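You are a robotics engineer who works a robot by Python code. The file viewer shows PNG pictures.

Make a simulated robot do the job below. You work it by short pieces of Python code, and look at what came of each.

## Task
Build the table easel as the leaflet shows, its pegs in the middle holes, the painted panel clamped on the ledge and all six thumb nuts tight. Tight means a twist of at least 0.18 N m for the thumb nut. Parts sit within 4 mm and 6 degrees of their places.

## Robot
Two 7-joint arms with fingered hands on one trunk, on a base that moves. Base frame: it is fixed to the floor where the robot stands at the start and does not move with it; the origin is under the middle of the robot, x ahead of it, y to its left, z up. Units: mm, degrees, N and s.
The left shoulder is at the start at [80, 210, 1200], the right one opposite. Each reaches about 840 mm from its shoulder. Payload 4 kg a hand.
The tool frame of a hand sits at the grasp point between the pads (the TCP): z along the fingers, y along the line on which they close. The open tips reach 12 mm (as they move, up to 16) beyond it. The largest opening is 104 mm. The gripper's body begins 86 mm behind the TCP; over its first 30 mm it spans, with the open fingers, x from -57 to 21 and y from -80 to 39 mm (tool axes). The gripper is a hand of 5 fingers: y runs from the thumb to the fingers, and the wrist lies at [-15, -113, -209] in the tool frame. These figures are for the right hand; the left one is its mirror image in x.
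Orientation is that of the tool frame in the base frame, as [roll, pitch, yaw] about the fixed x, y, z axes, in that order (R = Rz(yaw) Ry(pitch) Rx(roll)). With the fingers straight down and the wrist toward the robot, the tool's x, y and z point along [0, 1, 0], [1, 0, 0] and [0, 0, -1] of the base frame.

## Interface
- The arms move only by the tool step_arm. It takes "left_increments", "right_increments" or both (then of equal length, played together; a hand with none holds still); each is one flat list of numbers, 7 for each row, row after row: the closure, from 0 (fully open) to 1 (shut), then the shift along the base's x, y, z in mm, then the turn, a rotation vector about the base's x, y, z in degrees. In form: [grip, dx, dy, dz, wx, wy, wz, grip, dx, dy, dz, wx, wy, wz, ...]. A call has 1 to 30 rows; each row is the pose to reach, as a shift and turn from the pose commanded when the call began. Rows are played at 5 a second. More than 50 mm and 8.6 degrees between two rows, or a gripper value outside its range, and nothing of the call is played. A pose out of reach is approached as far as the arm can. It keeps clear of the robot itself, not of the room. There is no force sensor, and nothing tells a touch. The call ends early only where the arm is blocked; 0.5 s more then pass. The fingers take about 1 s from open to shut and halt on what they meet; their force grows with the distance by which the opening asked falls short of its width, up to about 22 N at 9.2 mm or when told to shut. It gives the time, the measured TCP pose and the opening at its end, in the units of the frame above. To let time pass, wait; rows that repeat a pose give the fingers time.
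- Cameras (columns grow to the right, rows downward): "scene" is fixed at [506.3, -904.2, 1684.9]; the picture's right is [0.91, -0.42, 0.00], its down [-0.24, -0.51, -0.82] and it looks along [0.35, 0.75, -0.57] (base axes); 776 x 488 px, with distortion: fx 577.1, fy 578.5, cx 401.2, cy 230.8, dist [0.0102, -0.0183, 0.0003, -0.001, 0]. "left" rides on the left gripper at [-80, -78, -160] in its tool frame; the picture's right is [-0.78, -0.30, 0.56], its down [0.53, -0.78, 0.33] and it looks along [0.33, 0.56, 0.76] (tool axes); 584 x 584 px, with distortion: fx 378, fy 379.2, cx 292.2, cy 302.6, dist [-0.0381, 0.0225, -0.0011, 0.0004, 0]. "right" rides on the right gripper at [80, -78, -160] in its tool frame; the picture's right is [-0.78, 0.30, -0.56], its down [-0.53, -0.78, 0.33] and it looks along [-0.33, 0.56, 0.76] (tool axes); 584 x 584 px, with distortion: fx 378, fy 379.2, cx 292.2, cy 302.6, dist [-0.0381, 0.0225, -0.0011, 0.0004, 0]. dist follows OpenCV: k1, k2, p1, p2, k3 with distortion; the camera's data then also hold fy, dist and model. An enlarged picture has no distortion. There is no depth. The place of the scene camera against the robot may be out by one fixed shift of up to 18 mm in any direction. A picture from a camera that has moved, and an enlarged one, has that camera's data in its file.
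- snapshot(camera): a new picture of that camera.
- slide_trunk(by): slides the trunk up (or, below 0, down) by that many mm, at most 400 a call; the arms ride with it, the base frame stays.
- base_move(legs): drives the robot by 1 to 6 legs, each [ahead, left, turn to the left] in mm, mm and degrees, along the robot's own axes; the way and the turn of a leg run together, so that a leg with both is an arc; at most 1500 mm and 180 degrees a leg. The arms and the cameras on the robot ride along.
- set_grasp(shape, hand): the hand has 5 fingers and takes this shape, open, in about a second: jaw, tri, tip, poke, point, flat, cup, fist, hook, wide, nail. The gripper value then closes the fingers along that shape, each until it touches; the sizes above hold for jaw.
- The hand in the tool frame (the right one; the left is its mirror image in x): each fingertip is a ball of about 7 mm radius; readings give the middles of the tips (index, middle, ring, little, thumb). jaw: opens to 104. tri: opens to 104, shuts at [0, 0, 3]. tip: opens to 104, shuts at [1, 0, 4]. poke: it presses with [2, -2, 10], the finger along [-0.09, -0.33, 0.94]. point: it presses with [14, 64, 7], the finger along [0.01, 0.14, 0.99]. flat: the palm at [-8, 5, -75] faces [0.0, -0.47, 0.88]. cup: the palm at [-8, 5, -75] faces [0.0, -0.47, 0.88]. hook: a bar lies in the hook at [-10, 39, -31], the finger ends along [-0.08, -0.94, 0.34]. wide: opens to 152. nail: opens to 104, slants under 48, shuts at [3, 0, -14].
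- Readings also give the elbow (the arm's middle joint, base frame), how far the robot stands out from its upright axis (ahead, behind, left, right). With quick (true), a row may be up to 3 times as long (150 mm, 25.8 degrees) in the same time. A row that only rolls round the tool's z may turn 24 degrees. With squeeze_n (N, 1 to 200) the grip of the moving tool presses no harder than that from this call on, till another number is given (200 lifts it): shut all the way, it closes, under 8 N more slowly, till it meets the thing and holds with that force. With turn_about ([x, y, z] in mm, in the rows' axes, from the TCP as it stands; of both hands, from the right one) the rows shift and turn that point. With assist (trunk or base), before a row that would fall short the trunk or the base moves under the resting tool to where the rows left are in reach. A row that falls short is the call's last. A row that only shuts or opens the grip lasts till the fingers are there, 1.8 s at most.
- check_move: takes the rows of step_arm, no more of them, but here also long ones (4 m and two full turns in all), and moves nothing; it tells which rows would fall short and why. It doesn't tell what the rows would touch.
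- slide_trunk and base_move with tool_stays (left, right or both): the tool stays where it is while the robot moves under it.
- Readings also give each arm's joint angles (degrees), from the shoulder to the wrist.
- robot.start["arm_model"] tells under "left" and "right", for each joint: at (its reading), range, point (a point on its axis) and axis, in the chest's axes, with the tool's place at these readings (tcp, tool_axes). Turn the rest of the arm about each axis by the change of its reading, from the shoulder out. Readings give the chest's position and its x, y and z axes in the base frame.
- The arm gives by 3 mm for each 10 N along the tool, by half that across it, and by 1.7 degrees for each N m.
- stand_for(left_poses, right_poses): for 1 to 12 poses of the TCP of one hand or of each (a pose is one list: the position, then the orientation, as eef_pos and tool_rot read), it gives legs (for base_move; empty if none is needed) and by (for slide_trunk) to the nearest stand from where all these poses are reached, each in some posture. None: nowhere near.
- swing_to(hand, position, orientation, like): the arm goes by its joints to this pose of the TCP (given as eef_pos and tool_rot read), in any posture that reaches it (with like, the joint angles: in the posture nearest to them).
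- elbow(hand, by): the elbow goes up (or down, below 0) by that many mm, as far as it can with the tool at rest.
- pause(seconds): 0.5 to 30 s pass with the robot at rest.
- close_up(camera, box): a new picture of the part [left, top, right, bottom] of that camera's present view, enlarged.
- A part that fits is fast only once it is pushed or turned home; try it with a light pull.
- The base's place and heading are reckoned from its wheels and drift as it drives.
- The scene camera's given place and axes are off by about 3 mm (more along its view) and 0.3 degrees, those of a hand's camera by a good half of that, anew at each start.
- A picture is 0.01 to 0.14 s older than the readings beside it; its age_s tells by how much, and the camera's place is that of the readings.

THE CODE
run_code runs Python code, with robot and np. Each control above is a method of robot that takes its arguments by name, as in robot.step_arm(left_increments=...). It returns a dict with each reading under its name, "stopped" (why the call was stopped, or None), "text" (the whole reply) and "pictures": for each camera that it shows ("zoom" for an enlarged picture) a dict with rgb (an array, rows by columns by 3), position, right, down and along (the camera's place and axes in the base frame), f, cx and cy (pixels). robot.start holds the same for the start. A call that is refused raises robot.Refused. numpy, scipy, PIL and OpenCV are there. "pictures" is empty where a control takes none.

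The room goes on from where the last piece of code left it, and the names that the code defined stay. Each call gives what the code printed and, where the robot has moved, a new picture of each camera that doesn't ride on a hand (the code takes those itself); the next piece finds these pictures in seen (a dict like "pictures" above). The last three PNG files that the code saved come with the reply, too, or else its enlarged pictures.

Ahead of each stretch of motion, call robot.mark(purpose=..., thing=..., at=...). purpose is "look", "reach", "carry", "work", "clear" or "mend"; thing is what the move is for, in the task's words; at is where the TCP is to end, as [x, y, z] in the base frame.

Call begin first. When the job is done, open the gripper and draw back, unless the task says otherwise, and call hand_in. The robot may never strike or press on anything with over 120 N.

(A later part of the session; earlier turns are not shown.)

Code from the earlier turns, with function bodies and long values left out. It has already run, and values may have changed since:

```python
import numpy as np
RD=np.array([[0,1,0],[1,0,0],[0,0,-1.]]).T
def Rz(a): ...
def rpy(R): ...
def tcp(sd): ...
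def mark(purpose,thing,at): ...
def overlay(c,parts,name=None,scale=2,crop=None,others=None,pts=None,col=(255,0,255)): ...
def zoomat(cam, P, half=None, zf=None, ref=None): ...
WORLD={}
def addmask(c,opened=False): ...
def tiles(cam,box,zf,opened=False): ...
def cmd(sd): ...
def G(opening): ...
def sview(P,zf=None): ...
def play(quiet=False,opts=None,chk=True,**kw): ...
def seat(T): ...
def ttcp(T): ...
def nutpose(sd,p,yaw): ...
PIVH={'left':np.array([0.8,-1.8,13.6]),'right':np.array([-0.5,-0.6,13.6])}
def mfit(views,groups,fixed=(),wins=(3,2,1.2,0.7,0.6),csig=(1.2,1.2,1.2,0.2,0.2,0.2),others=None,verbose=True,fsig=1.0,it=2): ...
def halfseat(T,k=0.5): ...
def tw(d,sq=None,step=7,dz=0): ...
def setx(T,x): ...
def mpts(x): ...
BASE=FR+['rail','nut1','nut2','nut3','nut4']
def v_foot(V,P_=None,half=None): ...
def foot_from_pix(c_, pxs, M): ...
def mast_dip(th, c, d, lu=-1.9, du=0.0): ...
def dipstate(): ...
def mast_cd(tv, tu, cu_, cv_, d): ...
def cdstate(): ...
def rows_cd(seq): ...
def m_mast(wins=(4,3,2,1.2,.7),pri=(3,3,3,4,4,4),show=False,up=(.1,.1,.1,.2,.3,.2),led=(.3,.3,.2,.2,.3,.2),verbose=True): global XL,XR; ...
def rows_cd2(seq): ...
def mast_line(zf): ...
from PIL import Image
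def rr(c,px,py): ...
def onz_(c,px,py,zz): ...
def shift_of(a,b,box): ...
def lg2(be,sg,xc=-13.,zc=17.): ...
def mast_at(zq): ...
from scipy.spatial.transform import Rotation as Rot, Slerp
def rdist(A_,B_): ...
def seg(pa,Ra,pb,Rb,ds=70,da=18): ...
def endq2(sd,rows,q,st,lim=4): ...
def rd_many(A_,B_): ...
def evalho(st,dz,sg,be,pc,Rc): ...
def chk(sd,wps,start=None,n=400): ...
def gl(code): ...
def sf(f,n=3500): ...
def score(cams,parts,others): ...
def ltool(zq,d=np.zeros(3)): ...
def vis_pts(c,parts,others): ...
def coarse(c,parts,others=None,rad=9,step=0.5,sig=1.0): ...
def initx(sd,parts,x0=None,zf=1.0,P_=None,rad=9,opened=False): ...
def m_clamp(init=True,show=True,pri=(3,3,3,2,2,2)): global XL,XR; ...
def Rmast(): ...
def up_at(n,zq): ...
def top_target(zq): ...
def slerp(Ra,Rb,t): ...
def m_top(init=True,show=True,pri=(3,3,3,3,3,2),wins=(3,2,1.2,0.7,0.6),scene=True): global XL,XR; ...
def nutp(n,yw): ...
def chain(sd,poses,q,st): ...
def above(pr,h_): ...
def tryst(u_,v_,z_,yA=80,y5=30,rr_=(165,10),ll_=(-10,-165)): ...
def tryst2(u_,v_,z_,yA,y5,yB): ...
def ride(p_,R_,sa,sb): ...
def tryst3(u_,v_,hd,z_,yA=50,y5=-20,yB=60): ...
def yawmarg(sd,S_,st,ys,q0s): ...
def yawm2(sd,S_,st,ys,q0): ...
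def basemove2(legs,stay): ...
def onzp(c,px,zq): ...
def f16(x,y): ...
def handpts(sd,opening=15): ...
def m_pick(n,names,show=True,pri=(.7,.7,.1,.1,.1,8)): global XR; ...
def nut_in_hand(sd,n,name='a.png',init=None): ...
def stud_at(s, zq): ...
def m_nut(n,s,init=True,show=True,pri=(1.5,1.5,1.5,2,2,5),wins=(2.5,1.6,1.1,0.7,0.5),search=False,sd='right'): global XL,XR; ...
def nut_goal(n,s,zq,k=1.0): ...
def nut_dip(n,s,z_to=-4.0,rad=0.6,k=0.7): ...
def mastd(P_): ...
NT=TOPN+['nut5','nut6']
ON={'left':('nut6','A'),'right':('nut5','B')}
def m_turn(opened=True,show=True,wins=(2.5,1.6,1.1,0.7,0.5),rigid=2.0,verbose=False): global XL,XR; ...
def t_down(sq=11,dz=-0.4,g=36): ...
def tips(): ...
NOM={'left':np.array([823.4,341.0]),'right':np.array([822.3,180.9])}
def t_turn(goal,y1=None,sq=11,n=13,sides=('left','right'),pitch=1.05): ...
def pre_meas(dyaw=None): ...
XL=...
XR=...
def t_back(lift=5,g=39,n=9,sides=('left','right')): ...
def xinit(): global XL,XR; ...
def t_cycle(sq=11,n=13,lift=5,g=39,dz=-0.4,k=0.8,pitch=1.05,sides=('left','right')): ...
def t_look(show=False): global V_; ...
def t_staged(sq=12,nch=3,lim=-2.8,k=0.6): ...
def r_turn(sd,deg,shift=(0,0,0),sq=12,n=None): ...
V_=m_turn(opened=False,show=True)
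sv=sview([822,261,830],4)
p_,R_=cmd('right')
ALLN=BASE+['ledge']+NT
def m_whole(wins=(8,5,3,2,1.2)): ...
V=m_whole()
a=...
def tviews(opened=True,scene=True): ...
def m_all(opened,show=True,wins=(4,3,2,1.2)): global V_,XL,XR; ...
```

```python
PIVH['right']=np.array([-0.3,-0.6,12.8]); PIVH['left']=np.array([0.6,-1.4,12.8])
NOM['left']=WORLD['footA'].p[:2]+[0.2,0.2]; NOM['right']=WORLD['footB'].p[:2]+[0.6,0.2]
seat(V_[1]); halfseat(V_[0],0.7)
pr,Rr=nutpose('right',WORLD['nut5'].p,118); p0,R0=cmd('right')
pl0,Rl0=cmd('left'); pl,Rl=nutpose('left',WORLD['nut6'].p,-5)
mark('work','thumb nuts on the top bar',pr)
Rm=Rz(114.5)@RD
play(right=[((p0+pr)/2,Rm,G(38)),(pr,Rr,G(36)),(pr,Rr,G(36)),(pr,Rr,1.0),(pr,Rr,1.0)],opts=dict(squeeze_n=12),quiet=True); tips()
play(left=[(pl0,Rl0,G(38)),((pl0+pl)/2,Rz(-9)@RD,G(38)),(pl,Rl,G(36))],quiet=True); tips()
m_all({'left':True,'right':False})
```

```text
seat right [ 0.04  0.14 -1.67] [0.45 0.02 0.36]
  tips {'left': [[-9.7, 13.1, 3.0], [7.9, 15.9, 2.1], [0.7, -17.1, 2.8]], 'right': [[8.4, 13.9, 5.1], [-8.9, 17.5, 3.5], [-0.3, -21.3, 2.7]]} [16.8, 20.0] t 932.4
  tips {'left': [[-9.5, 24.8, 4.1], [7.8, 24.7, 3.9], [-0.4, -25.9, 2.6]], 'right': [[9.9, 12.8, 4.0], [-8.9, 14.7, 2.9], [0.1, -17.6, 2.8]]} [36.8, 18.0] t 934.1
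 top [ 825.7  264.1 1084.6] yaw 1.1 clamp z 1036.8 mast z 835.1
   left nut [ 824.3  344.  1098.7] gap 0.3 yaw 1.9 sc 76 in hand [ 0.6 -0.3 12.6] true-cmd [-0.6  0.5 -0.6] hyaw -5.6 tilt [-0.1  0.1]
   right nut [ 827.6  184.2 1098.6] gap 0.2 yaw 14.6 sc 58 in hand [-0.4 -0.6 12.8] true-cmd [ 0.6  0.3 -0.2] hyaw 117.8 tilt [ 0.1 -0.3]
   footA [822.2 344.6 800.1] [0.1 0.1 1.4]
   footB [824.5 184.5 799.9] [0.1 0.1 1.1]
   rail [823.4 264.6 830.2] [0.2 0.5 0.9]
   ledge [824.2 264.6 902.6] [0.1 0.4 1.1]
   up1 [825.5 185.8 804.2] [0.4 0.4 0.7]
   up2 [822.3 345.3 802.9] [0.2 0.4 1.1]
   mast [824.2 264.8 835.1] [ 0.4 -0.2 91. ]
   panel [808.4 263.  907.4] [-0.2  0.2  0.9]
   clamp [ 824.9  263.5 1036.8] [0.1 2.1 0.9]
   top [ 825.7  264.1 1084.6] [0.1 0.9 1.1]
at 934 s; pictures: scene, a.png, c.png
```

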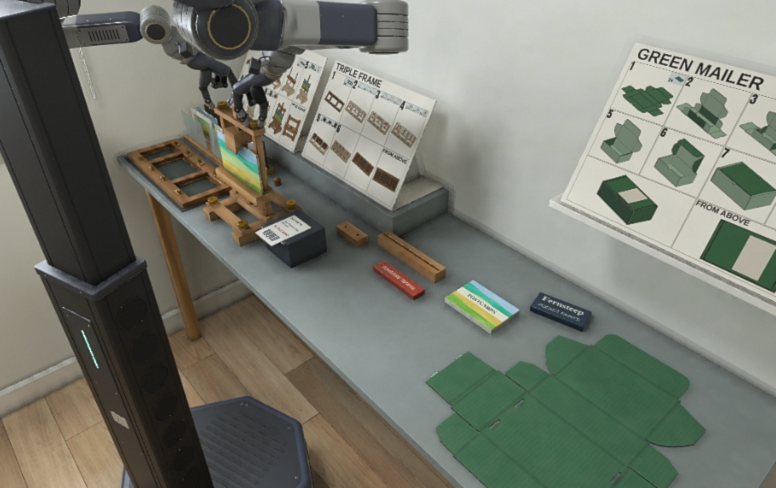

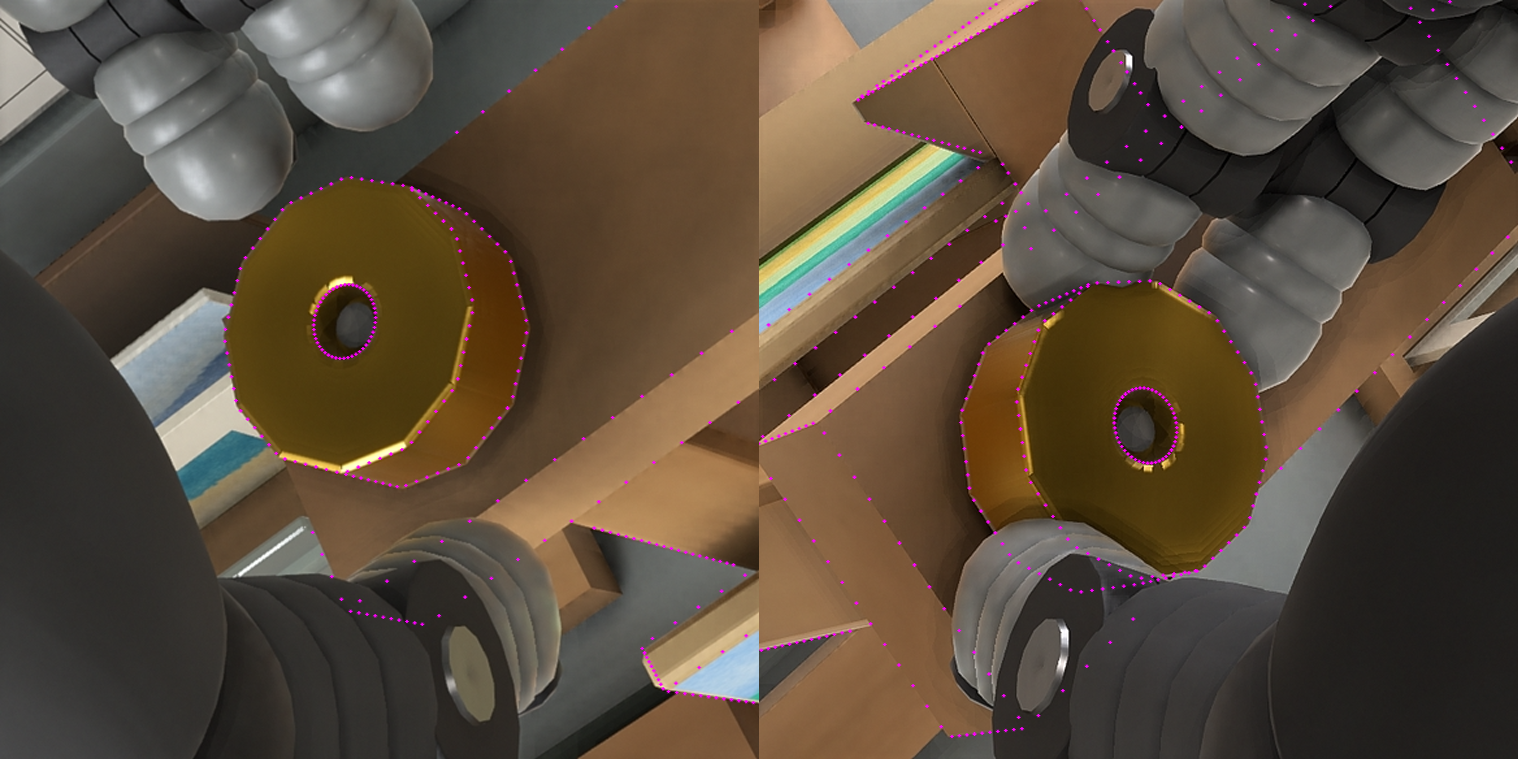

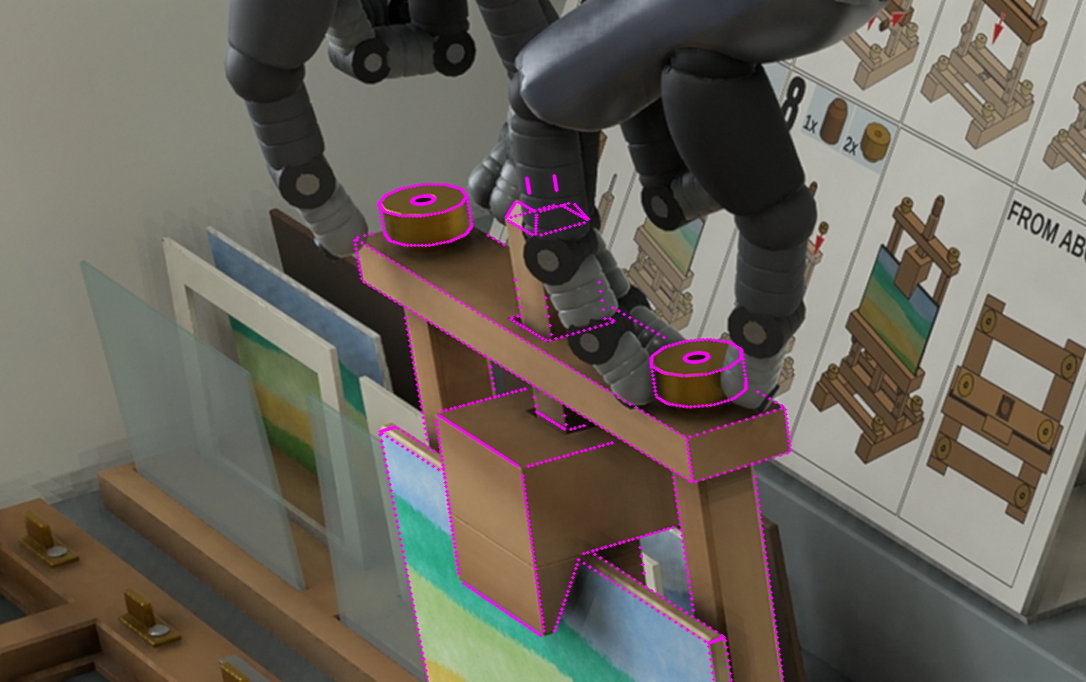

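```python
halfseat(V_[0],0.6)
pl,Rl=nutpose('left',WORLD['nut6'].p+[0,0,0.2],-5)
play(left=[(pl,Rl,G(36)),(pl,Rl,1.0),(pl,Rl,1.0)],opts=dict(squeeze_n=12),quiet=True); tips()
def both(d,sq,shift=(0,0,0),step=6):
    K={}; n=max(2,int(np.ceil(max(map(abs,d.values()))/step)))
    for sd,deg in d.items():
        p,R=cmd(sd); c=p+R@PIVH[sd]; s_=np.array(shift[sd] if isinstance(shift,dict) else shift,float)
        K[sd]=[(c+Rz(deg*i/n)@(p-c)+s_*i/n,Rz(deg*i/n)@R,1.0) for i in range(1,n+1)]
    play(quiet=True,opts=dict(squeeze_n=sq),**K); tips()
both({'left':-12,'right':-12},12,(-1.0,0.3,0))
m_all(False)
```

```text
tips {'left': [[-8.7, 14.5, 4.0], [9.1, 14.5, 2.9], [-0.5, -18.2, 3.1]], 'right': [[9.9, 12.8, 4.0], [-10.1, 16.1, 2.4], [-1.1, -17.8, 3.8]]} [17.8, 18.0] t 936.5
  tips {'left': [[-8.8, 14.0, 3.8], [8.6, 14.9, 2.9], [-2.0, -16.7, 2.9]], 'right': [[8.5, 11.9, 4.5], [-10.1, 16.1, 2.4], [-1.9, -18.0, 3.0]]} [16.8, 17.2] t 938.1
 top [ 825.2  264.8 1084.7] yaw 0.9 clamp z 1036.9 mast z 835.2
   left nut [ 824.   344.5 1098.8] gap 0.2 yaw 0.8 sc 56 in hand [ 0.7 -0.4 13. ] true-cmd [-0.3  0.4  0. ] hyaw -16.7 tilt [-0.1  0.3]
   right nut [ 826.9  184.9 1098.7] gap 0.2 yaw 14.0 sc 55 in hand [-1.6 -0.4 13. ] true-cmd [-0.2  0.3  0.1] hyaw 106.1 tilt [-0.2 -0.4]
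   footA [822.3 344.8 800. ] [0.  0.  1.3]
   footB [824.4 184.7 799.9] [0. 0. 1.]
   rail [823.3 264.8 830.2] [0.1 0.5 0.9]
   ledge [824.1 264.9 902.6] [0.  0.3 1. ]
   up1 [825.5 185.8 804.5] [0.3 0.2 0.6]
   up2 [822.6 345.4 803. ] [0.2 0.3 1. ]
   mast [824.3 264.9 835.2] [ 0.2 -0.2 90.9]
   panel [808.2 263.2 907.5] [-0.2  0.1  0.9]
   clamp [ 824.3  264.  1036.9] [0.  2.  0.9]
   top [ 825.2  264.8 1084.7] [0.1 0.8 0.9]
at 938 s; pictures: scene, a.png, c.png
```

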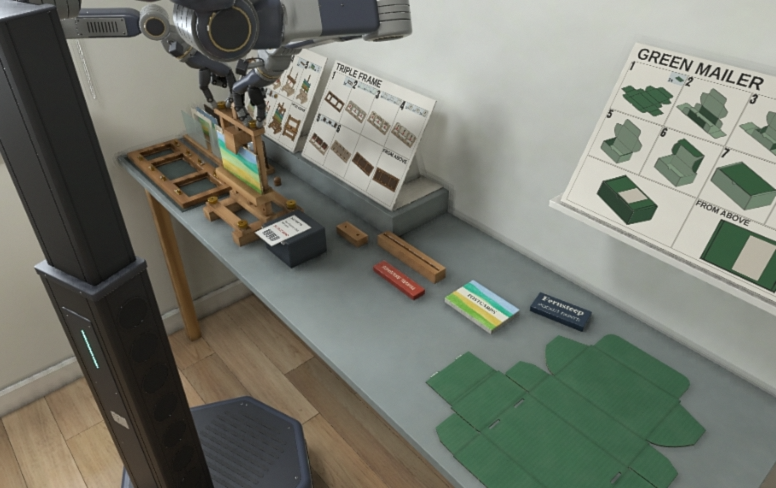

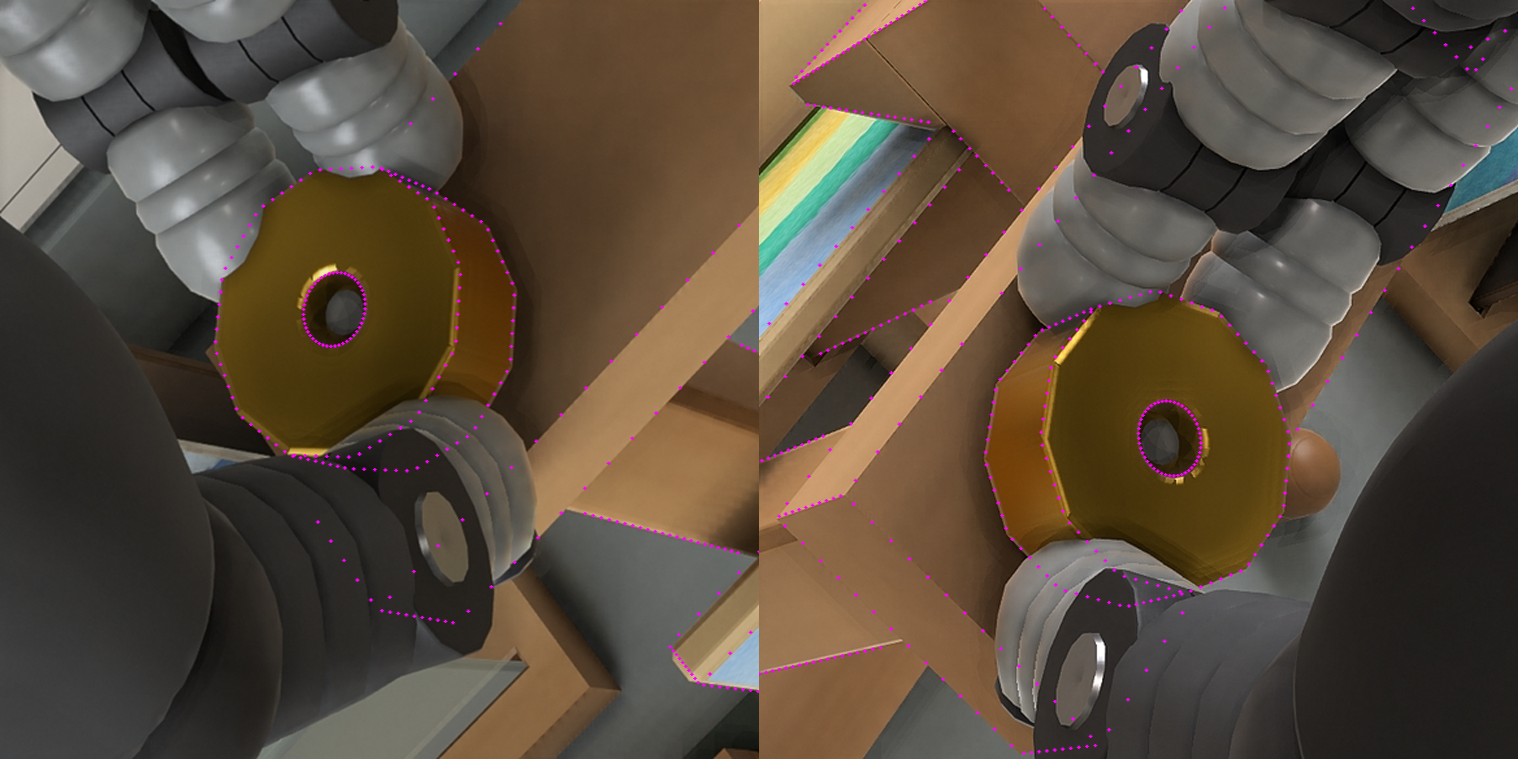

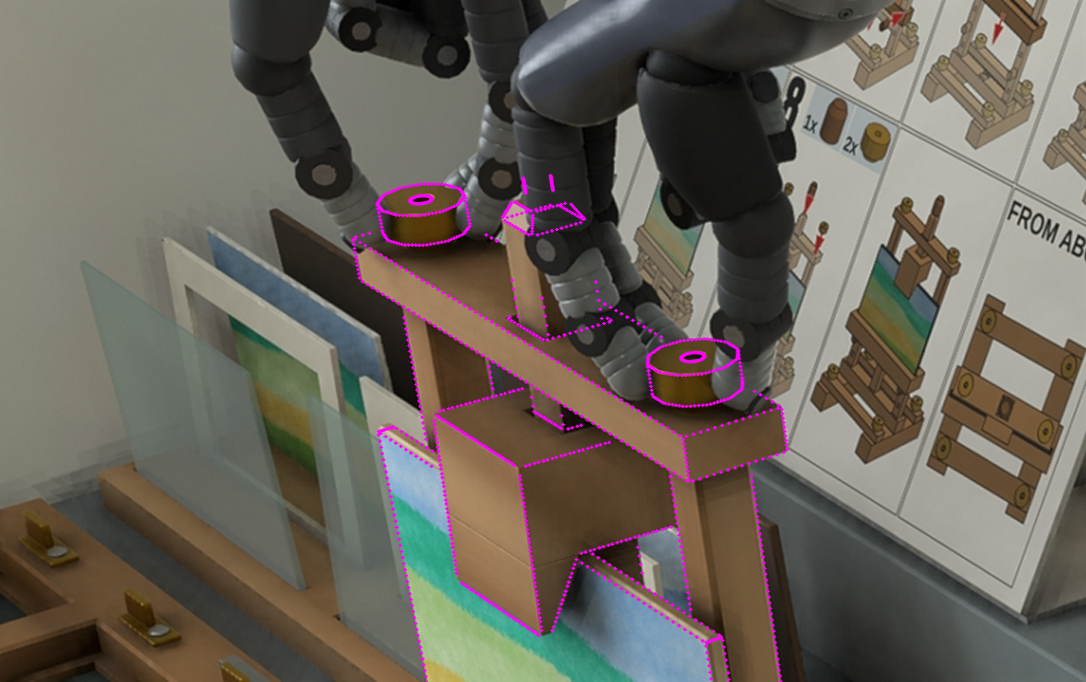

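```python
tw({'left':-18},sq=20,step=6); tips()
m_all(False)
```

```text
tips {'left': [[-9.7, 15.3, 4.1], [9.3, 12.6, 3.1], [2.4, -16.8, 3.2]], 'right': [[8.5, 11.9, 4.5], [-9.2, 15.1, 3.8], [-1.4, -18.2, 2.9]]} [14.1, 17.3] t 939.4
 top [ 825.1  264.4 1084.3] yaw 0.8 clamp z 1036.5 mast z 834.8
   left nut [ 824.   344.4 1098.5] gap 0.4 yaw 23.3 sc 57 in hand [-0.8 -1.2 13.1] true-cmd [ 1.3  1.4 -0.1] hyaw -34.7 tilt [ 0.  -0.3]
   right nut [ 826.7  184.8 1098.2] gap 0.0 yaw 13.6 sc 52 in hand [-1.2 -0.3 13.5] true-cmd [-0.   0.2 -0. ] hyaw 106.1 tilt [-0.3 -0.5]
   footA [822.3 344.6 800.1] [ 0.1 -0.   1.3]
   footB [824.3 184.5 799.9] [ 0.1 -0.   1. ]
   rail [823.3 264.6 830.3] [0.1 0.4 0.8]
   ledge [824.  264.6 902.5] [0.1 0.3 1. ]
   up1 [825.7 186.  804. ] [0.4 0.1 0.6]
   up2 [822.8 345.6 802.7] [0.3 0.1 0.7]
   mast [824.4 265.1 834.8] [ 0.2 -0.2 90.9]
   panel [808.3 263.6 907.2] [-0.1  0.   0.8]
   clamp [ 824.4  263.9 1036.5] [0.2 2.  0.8]
   top [ 825.1  264.4 1084.3] [0.  0.8 0.8]
at 939 s; pictures: scene, a.png, c.png
```

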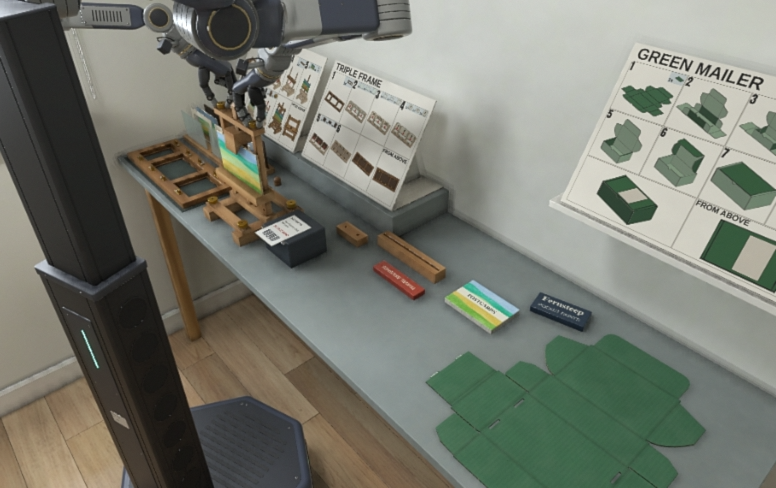

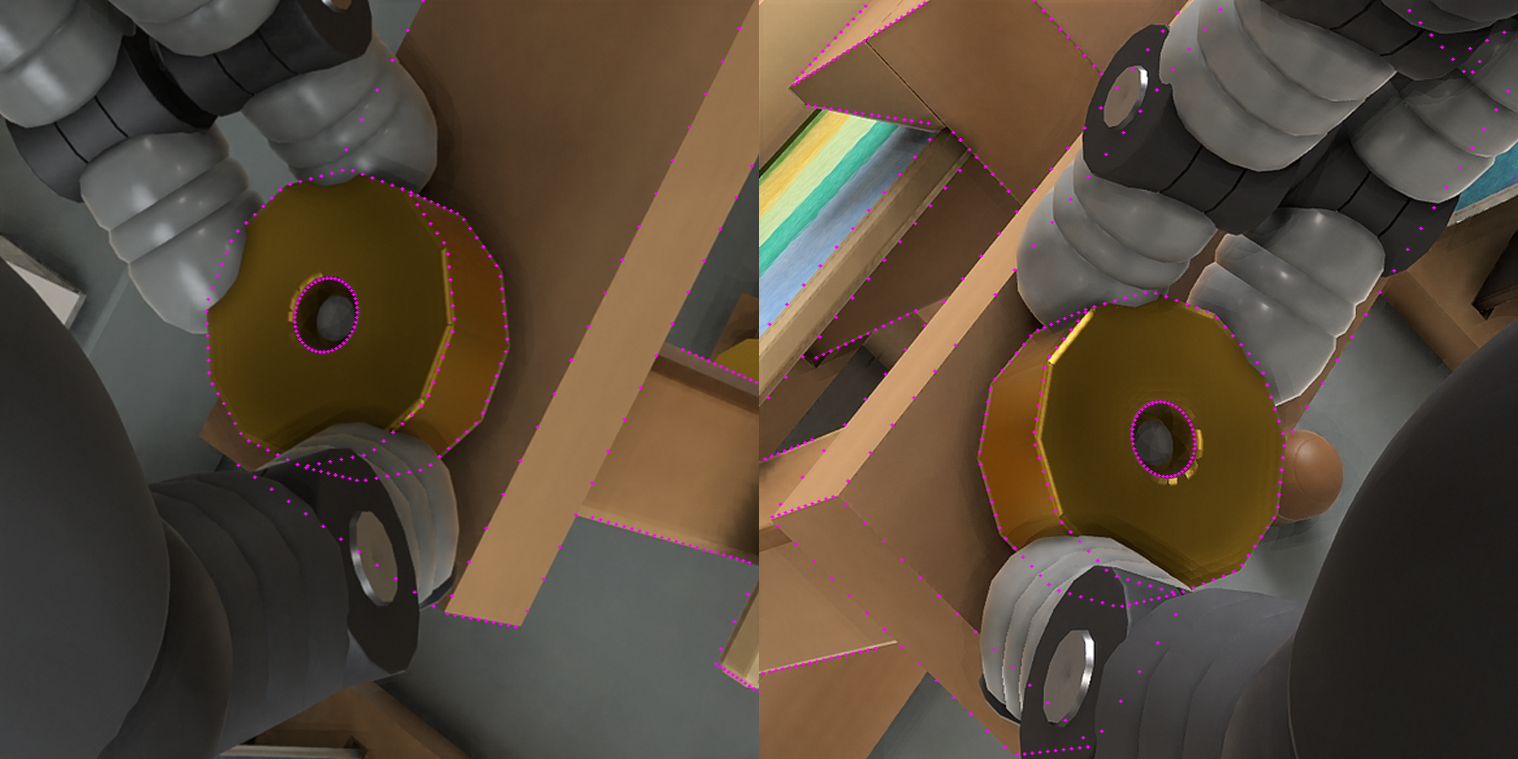

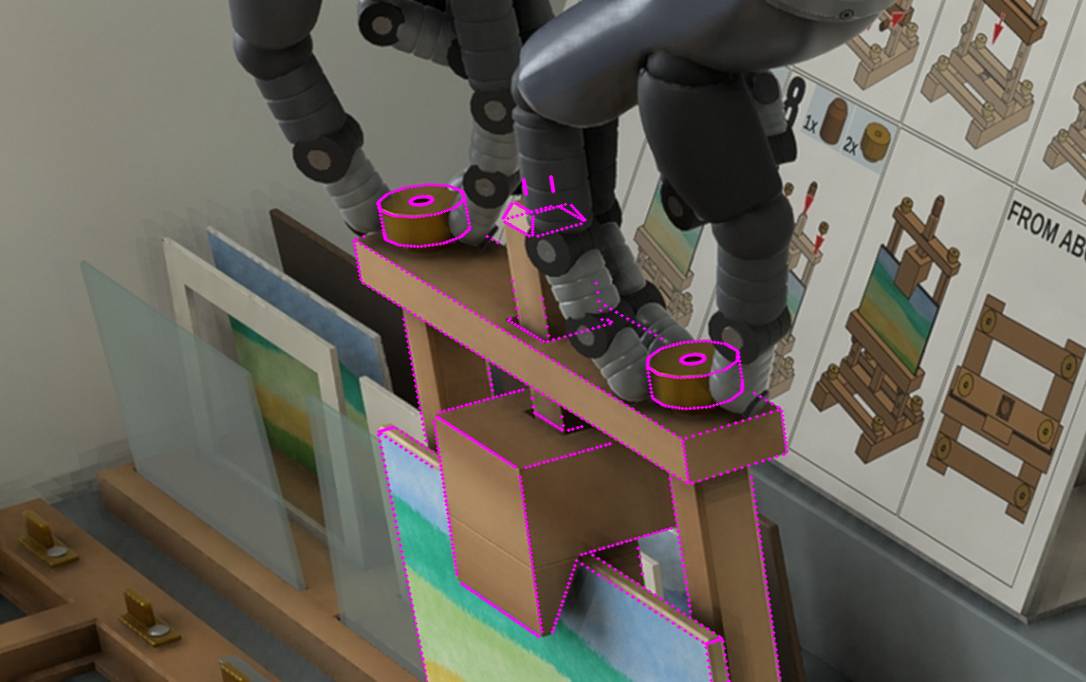

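```python
both({'left':-16},20,{'left':cmd('left')[1]@np.array([-1.2,0,0])})
m_all(False)
```

```text
tips {'left': [[-11.3, 14.8, 4.3], [10.0, 12.0, 2.5], [-0.9, -15.8, 3.2]], 'right': [[8.5, 11.9, 4.5], [-8.5, 13.9, 3.3], [-1.4, -18.2, 2.9]]} [14.3, 17.3] t 940.4
 top [ 824.7  264.4 1084.1] yaw 0.8 clamp z 1036.4 mast z 834.7
   left nut [ 823.6  344.3 1098.4] gap 0.5 yaw 22.2 sc 53 in hand [-1.4 -0.1 12.7] true-cmd [ 1.6  3.3 -0.6] hyaw -50.4 tilt [ 0.2 -0.2]
   right nut [ 826.3  184.8 1098. ] gap 0.0 yaw 13.5 sc 52 in hand [-1.  -0.4 13.6] true-cmd [-0.2  0.4 -0.1] hyaw 106.2 tilt [-0.3 -0.6]
   footA [822.3 344.7 800.1] [ 0.1 -0.1  1.3]
   footB [824.4 184.6 799.9] [ 0.1 -0.1  1. ]
   rail [823.3 264.7 830.3] [0.2 0.4 0.8]
   ledge [823.8 264.6 902.5] [0.1 0.2 1. ]
   up1 [825.6 186.  803.9] [0.4 0.  0.6]
   up2 [822.7 345.6 802.5] [0.3 0.1 0.5]
   mast [824.2 265.1 834.7] [ 0.1 -0.2 90.9]
   panel [808.3 263.9 907.1] [-0.1 -0.2  0.9]
   clamp [ 823.8  264.  1036.4] [0.2 1.8 0.8]
   top [ 824.7  264.4 1084.1] [0.  0.7 0.8]
at 940 s; pictures: scene, a.png, c.png
```

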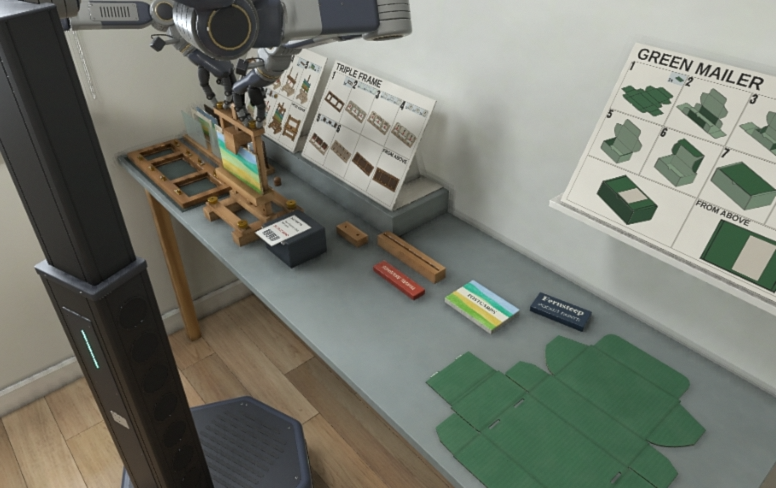

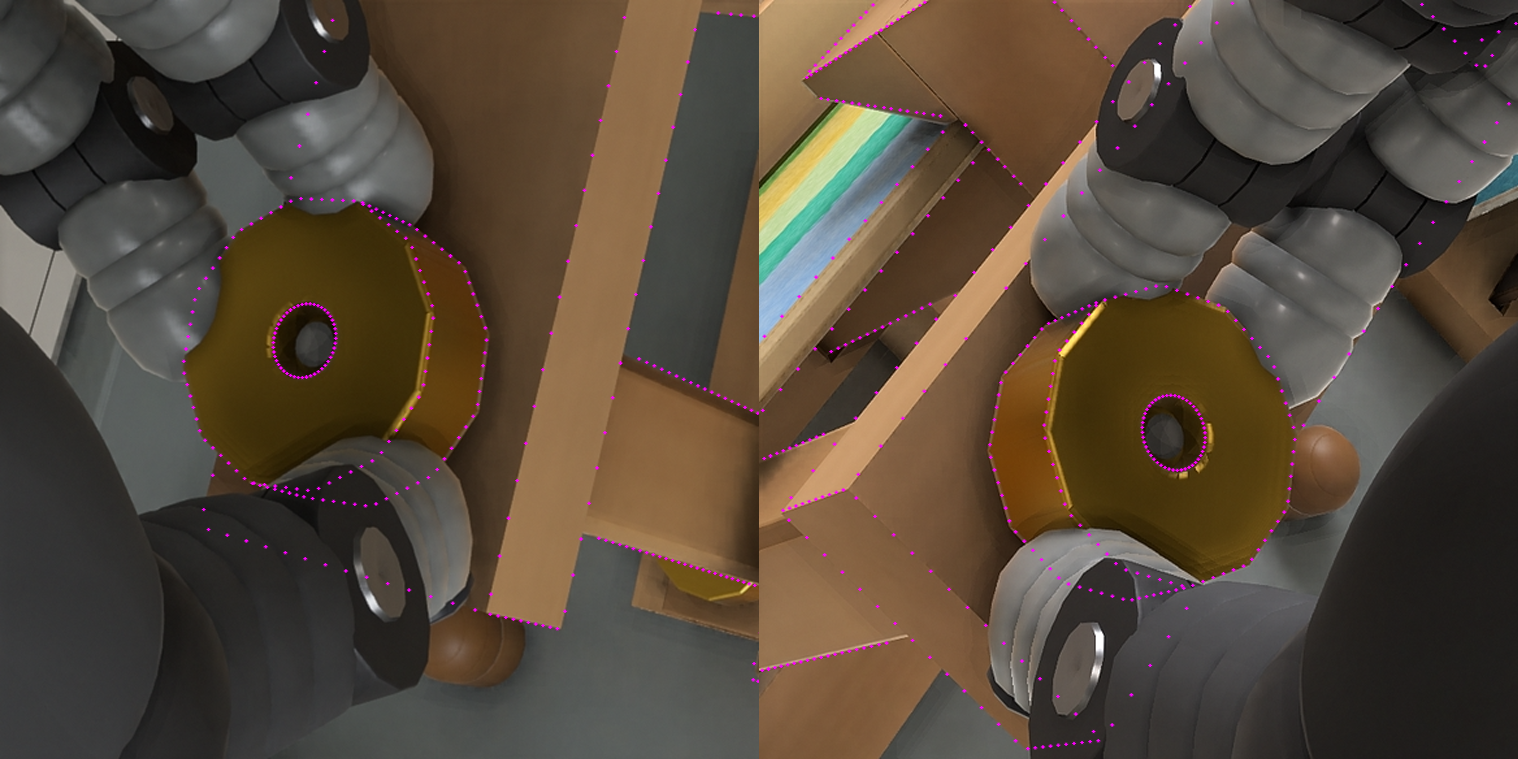

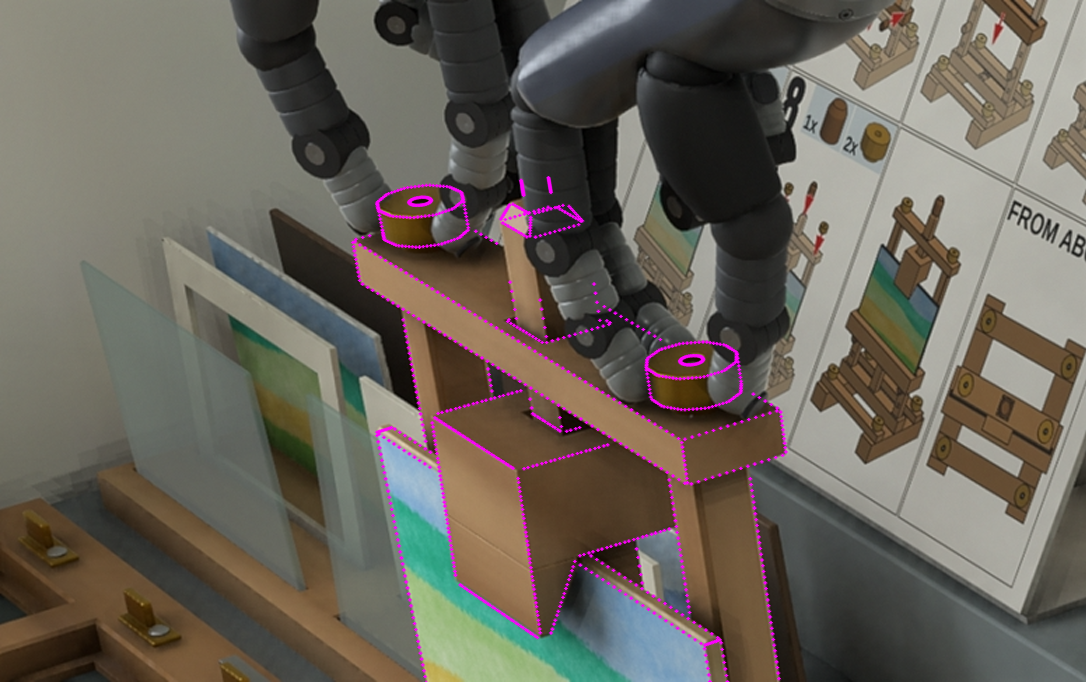

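```python
both({'right':-16},20,{'right':cmd('right')[1]@np.array([-0.8,0,0])})
m_all(False)
```

```text
tips {'left': [[-9.2, 15.0, 4.4], [10.0, 12.0, 2.5], [-0.9, -15.8, 3.2]], 'right': [[10.5, 11.6, 4.3], [-8.5, 13.9, 3.3], [-4.3, -18.1, 1.7]]} [14.7, 14.6] t 941.3
 top [ 825.2  264.6 1084.2] yaw 0.9 clamp z 1036.5 mast z 834.8
   left nut [ 824.   344.6 1098.5] gap 0.4 yaw 22.0 sc 54 in hand [-0.8 -0.4 12.7] true-cmd [ 1.7  2.9 -0.5] hyaw -50.7 tilt [ 0.3 -0.1]
   right nut [ 827.3  185.2 1098.1] gap 0.0 yaw 8.9 sc 51 in hand [-2.1  0.1 14.1] true-cmd [-1.3  0.2  0.5] hyaw 90.8 tilt [-0.2 -0.5]
   footA [822.3 344.8 800.1] [0.1 0.  1.3]
   footB [824.5 184.7 799.9] [0.1 0.  1. ]
   rail [823.4 264.8 830.3] [0.1 0.5 0.9]
   ledge [824.1 264.8 902.5] [0.  0.3 1. ]
   up1 [825.8 185.8 804.1] [0.3 0.2 0.6]
   up2 [822.7 345.4 802.5] [0.2 0.2 0.3]
   mast [824.5 265.1 834.8] [ 0.2 -0.1 90.9]
   panel [808.8 264.  907.2] [-0.1 -0.1  0.9]
   clamp [ 824.4  264.3 1036.5] [0.2 2.1 0.9]
   top [ 825.2  264.6 1084.2] [-0.   0.9  0.9]
at 941 s; pictures: scene, a.png, c.png
```

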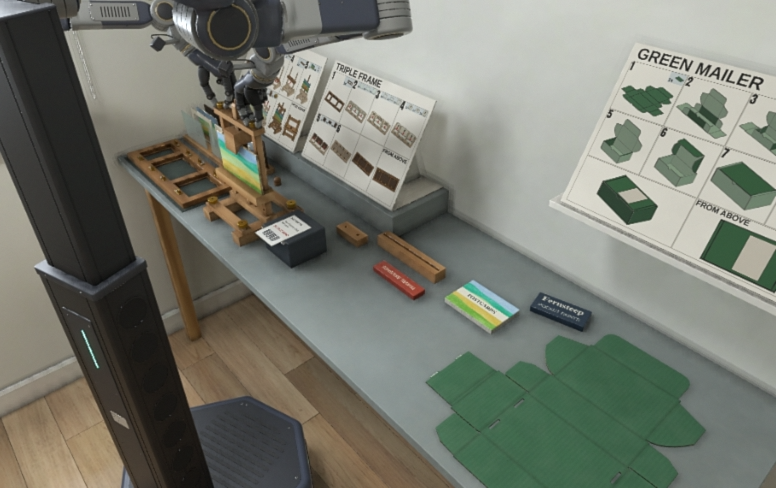

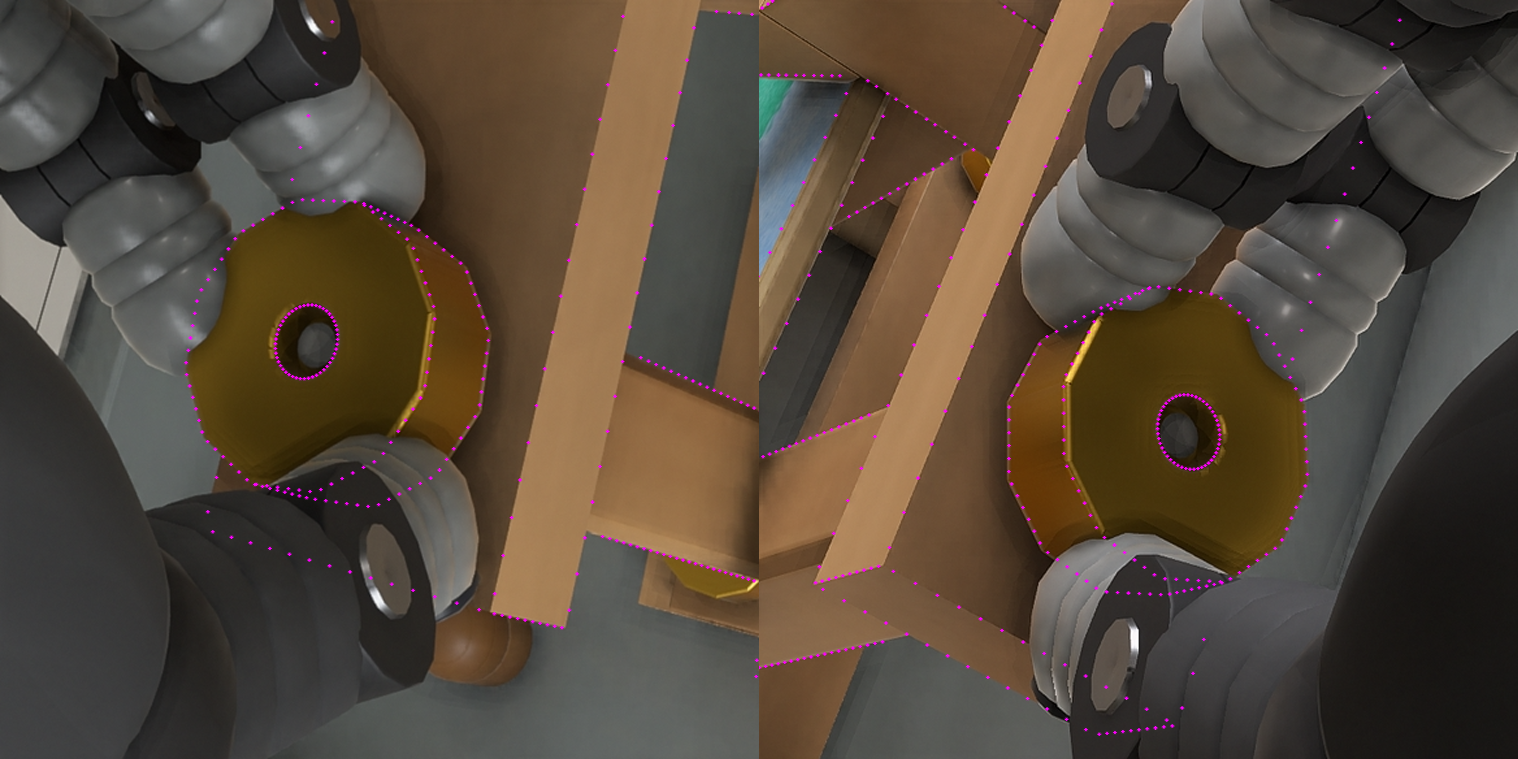

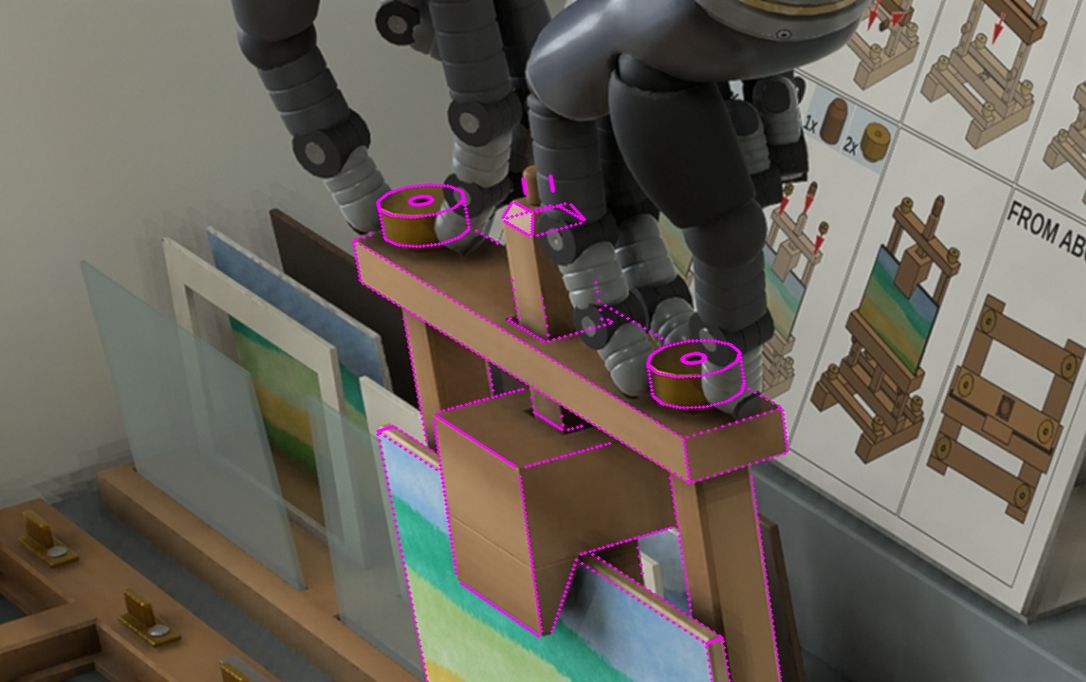

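```python
both({'right':-12},20,{'right':cmd('right')[1]@np.array([-1.0,0,0.6])})
m_all(False)
```

```text
tips {'left': [[-9.2, 15.0, 4.4], [10.0, 12.0, 2.5], [-0.9, -15.8, 3.2]], 'right': [[10.0, 11.9, 4.8], [-9.0, 12.3, 2.0], [-2.1, -18.8, 3.2]]} [14.6, 14.8] t 942.1
 top [ 824.2  264.5 1084.1] yaw 0.8 clamp z 1036.5 mast z 834.8
   left nut [ 823.2  344.5 1098.4] gap 0.4 yaw 22.2 sc 54 in hand [-0.7 -0.4 12.9] true-cmd [ 0.9  2.8 -0.4] hyaw -50.8 tilt [ 0.1 -0.2]
   right nut [ 825.9  185.  1098. ] gap 0.0 yaw 6.4 sc 54 in hand [ 1.2 -0.4 14.2] true-cmd [-0.4  0.3  1.2] hyaw 78.5 tilt [-0.2 -0.4]
   footA [822.3 344.8 800.1] [ 0.1 -0.1  1.3]
   footB [824.4 184.7 799.9] [ 0.1 -0.1  1. ]
   rail [823.3 264.8 830.3] [0.2 0.3 0.8]
   ledge [823.6 264.6 902.5] [0.1 0.1 0.9]
   up1 [825.5 185.6 804. ] [0.2 0.  0.4]
   up2 [822.7 345.2 802.4] [0.2 0.1 0. ]
   mast [824.2 264.8 834.8] [ 0.  -0.  90.8]
   panel [808.3 264.  907.1] [-0.1 -0.3  0.8]
   clamp [ 823.4  264.1 1036.5] [0.2 1.8 0.7]
   top [ 824.2  264.5 1084.1] [-0.   0.7  0.8]
at 942 s; pictures: scene, a.png, c.png
```

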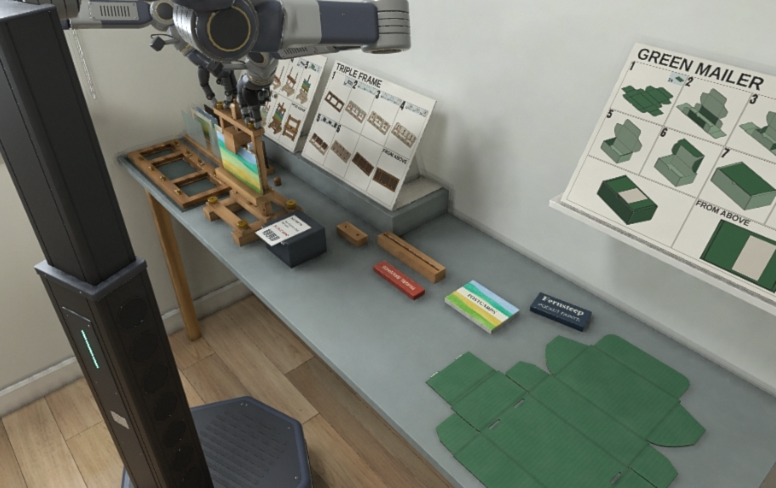

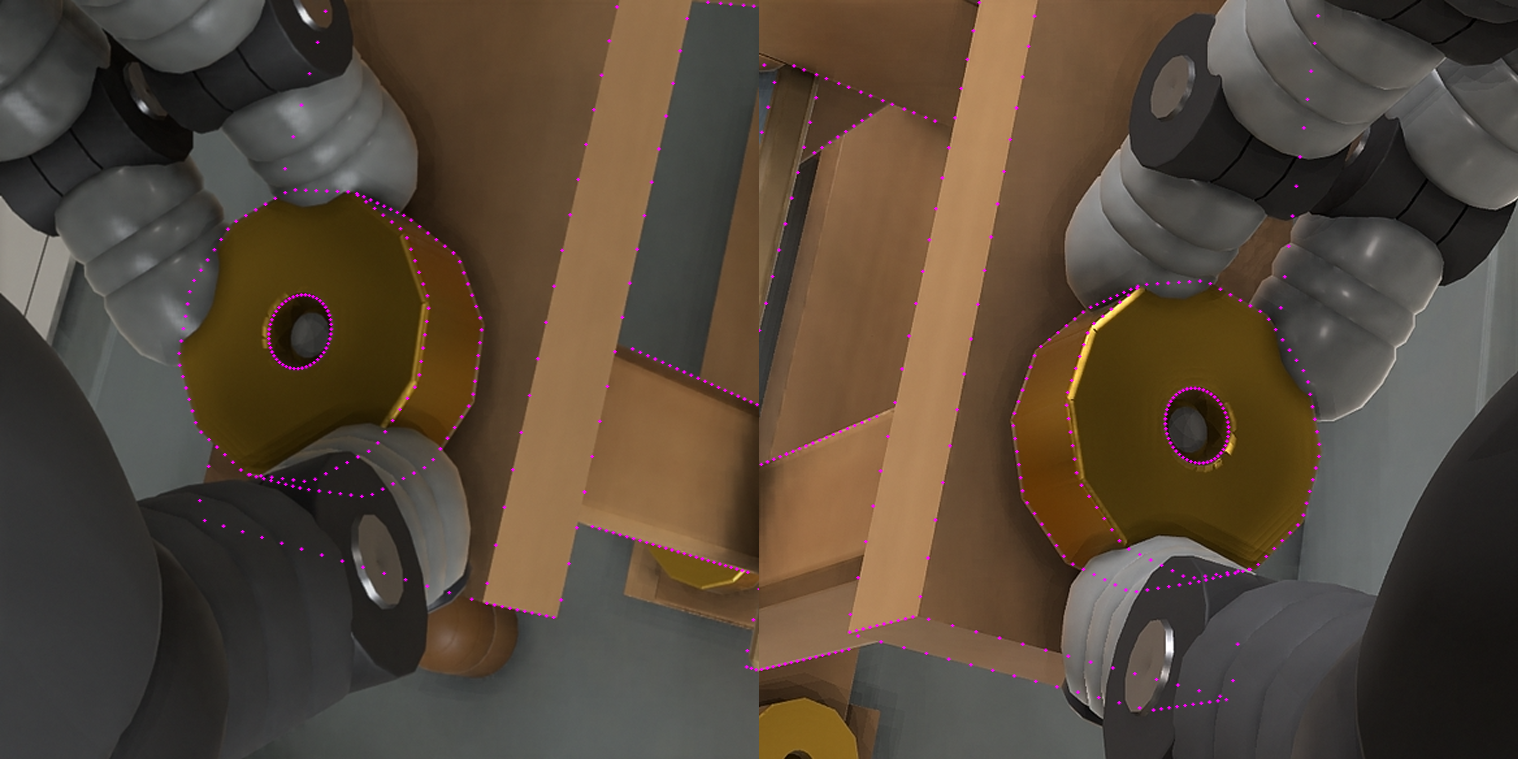

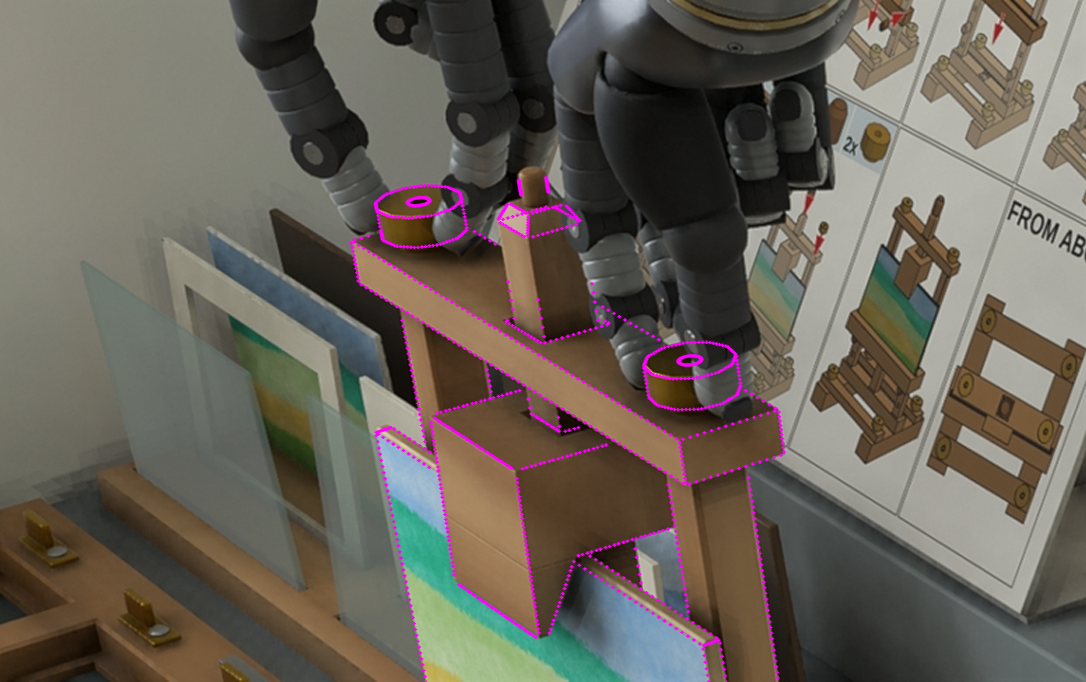

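```python
def hpose(opened):
    vs=tviews(opened,scene=False)
    V=mfit(vs,[],fixed=BASE+['ledge','top','up1','up2','clamp','panel','mast'],wins=(1.5,1.0,0.6),csig=(2.5,2.5,2.5,.6,.6,.6),verbose=False)
    return [ttcp(v) for v in V]
H0=hpose(False); img0={sd:robot.snapshot(camera=sd)['pictures'][sd] for sd in ON}; rd0={sd:tcp(sd) for sd in ON}
mark('clear','thumb nuts on the top bar',cmd('left')[0])
play(quiet=True,**{sd:[(*cmd(sd),G(42)),(*cmd(sd),G(42))] for sd in ON}); tips()
img1={sd:robot.snapshot(camera=sd)['pictures'][sd] for sd in ON}
m_all(True)
H1=[ttcp(v) for v in V_[:2]]
for i,sd in enumerate(('left','right')):
    print(sd,'model springback',Rot.from_matrix(H1[i][1]@H0[i][1].T).as_rotvec(degrees=True).round(2),(H1[i][0]-H0[i][0]).round(2),'reading',Rot.from_matrix(tcp(sd)[1]@rd0[sd][1].T).as_rotvec(degrees=True).round(2))
Image.fromarray(np.vstack([np.hstack([img0[sd]['rgb'],img1[sd]['rgb']]) for sd in ON])).save('b.png')
```

```text
tips {'left': [[-8.4, 28.4, 3.3], [8.9, 28.2, 4.3], [-0.6, -29.0, 2.8]], 'right': [[9.6, 28.4, 4.1], [-8.8, 28.3, 3.9], [-0.7, -28.4, 2.7]]} [41.0, 41.6] t 943.8
 top [ 823.3  264.5 1084.1] yaw 0.9 clamp z 1036.4 mast z 834.7
   left nut [ 822.1  344.6 1098.4] gap 0.5 yaw 21.9 sc 77 in hand [-0.2 -2.1 12.9] true-cmd [ 0.5  1.3 -0.4] hyaw -51.0 tilt [ 0.  -0.3]
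   right nut [ 825.1  185.  1098.2] gap 0.3 yaw 6.7 sc 74 in hand [ 2.2 -2.1 14.5] true-cmd [0.2 1.7 1.6] hyaw 77.8 tilt [-0.4 -0.4]
   footA [822.3 344.9 800.1] [ 0.1 -0.2  1.3]
   footB [824.4 184.8 799.9] [ 0.1 -0.2  1. ]
   rail [823.3 264.9 830.2] [0.2 0.3 0.8]
   ledge [823.3 264.7 902.4] [ 0.1 -0.1  0.9]
   up1 [825.5 185.6 804. ] [ 0.2 -0.2  0.4]
   up2 [822.7 345.2 802.3] [ 0.1 -0.2 -0. ]
   mast [824.1 264.9 834.7] [-0.1 -0.  90.8]
   panel [808.  264.1 907. ] [-0.  -0.5  0.8]
   clamp [ 822.9  264.2 1036.4] [0.2 1.7 0.8]
   top [ 823.3  264.5 1084.1] [0.  0.5 0.9]
left model springback [-0.12  0.11 -0.24] [-0.42 -1.55 -0.01] reading [ 0.09  0.2  -0.1 ]
right model springback [-0.05  0.14 -0.78] [0.57 1.4  0.4 ] reading [-0.   0.  -0.6]
at 944 s; pictures: scene, a.png, c.png, b.png
```

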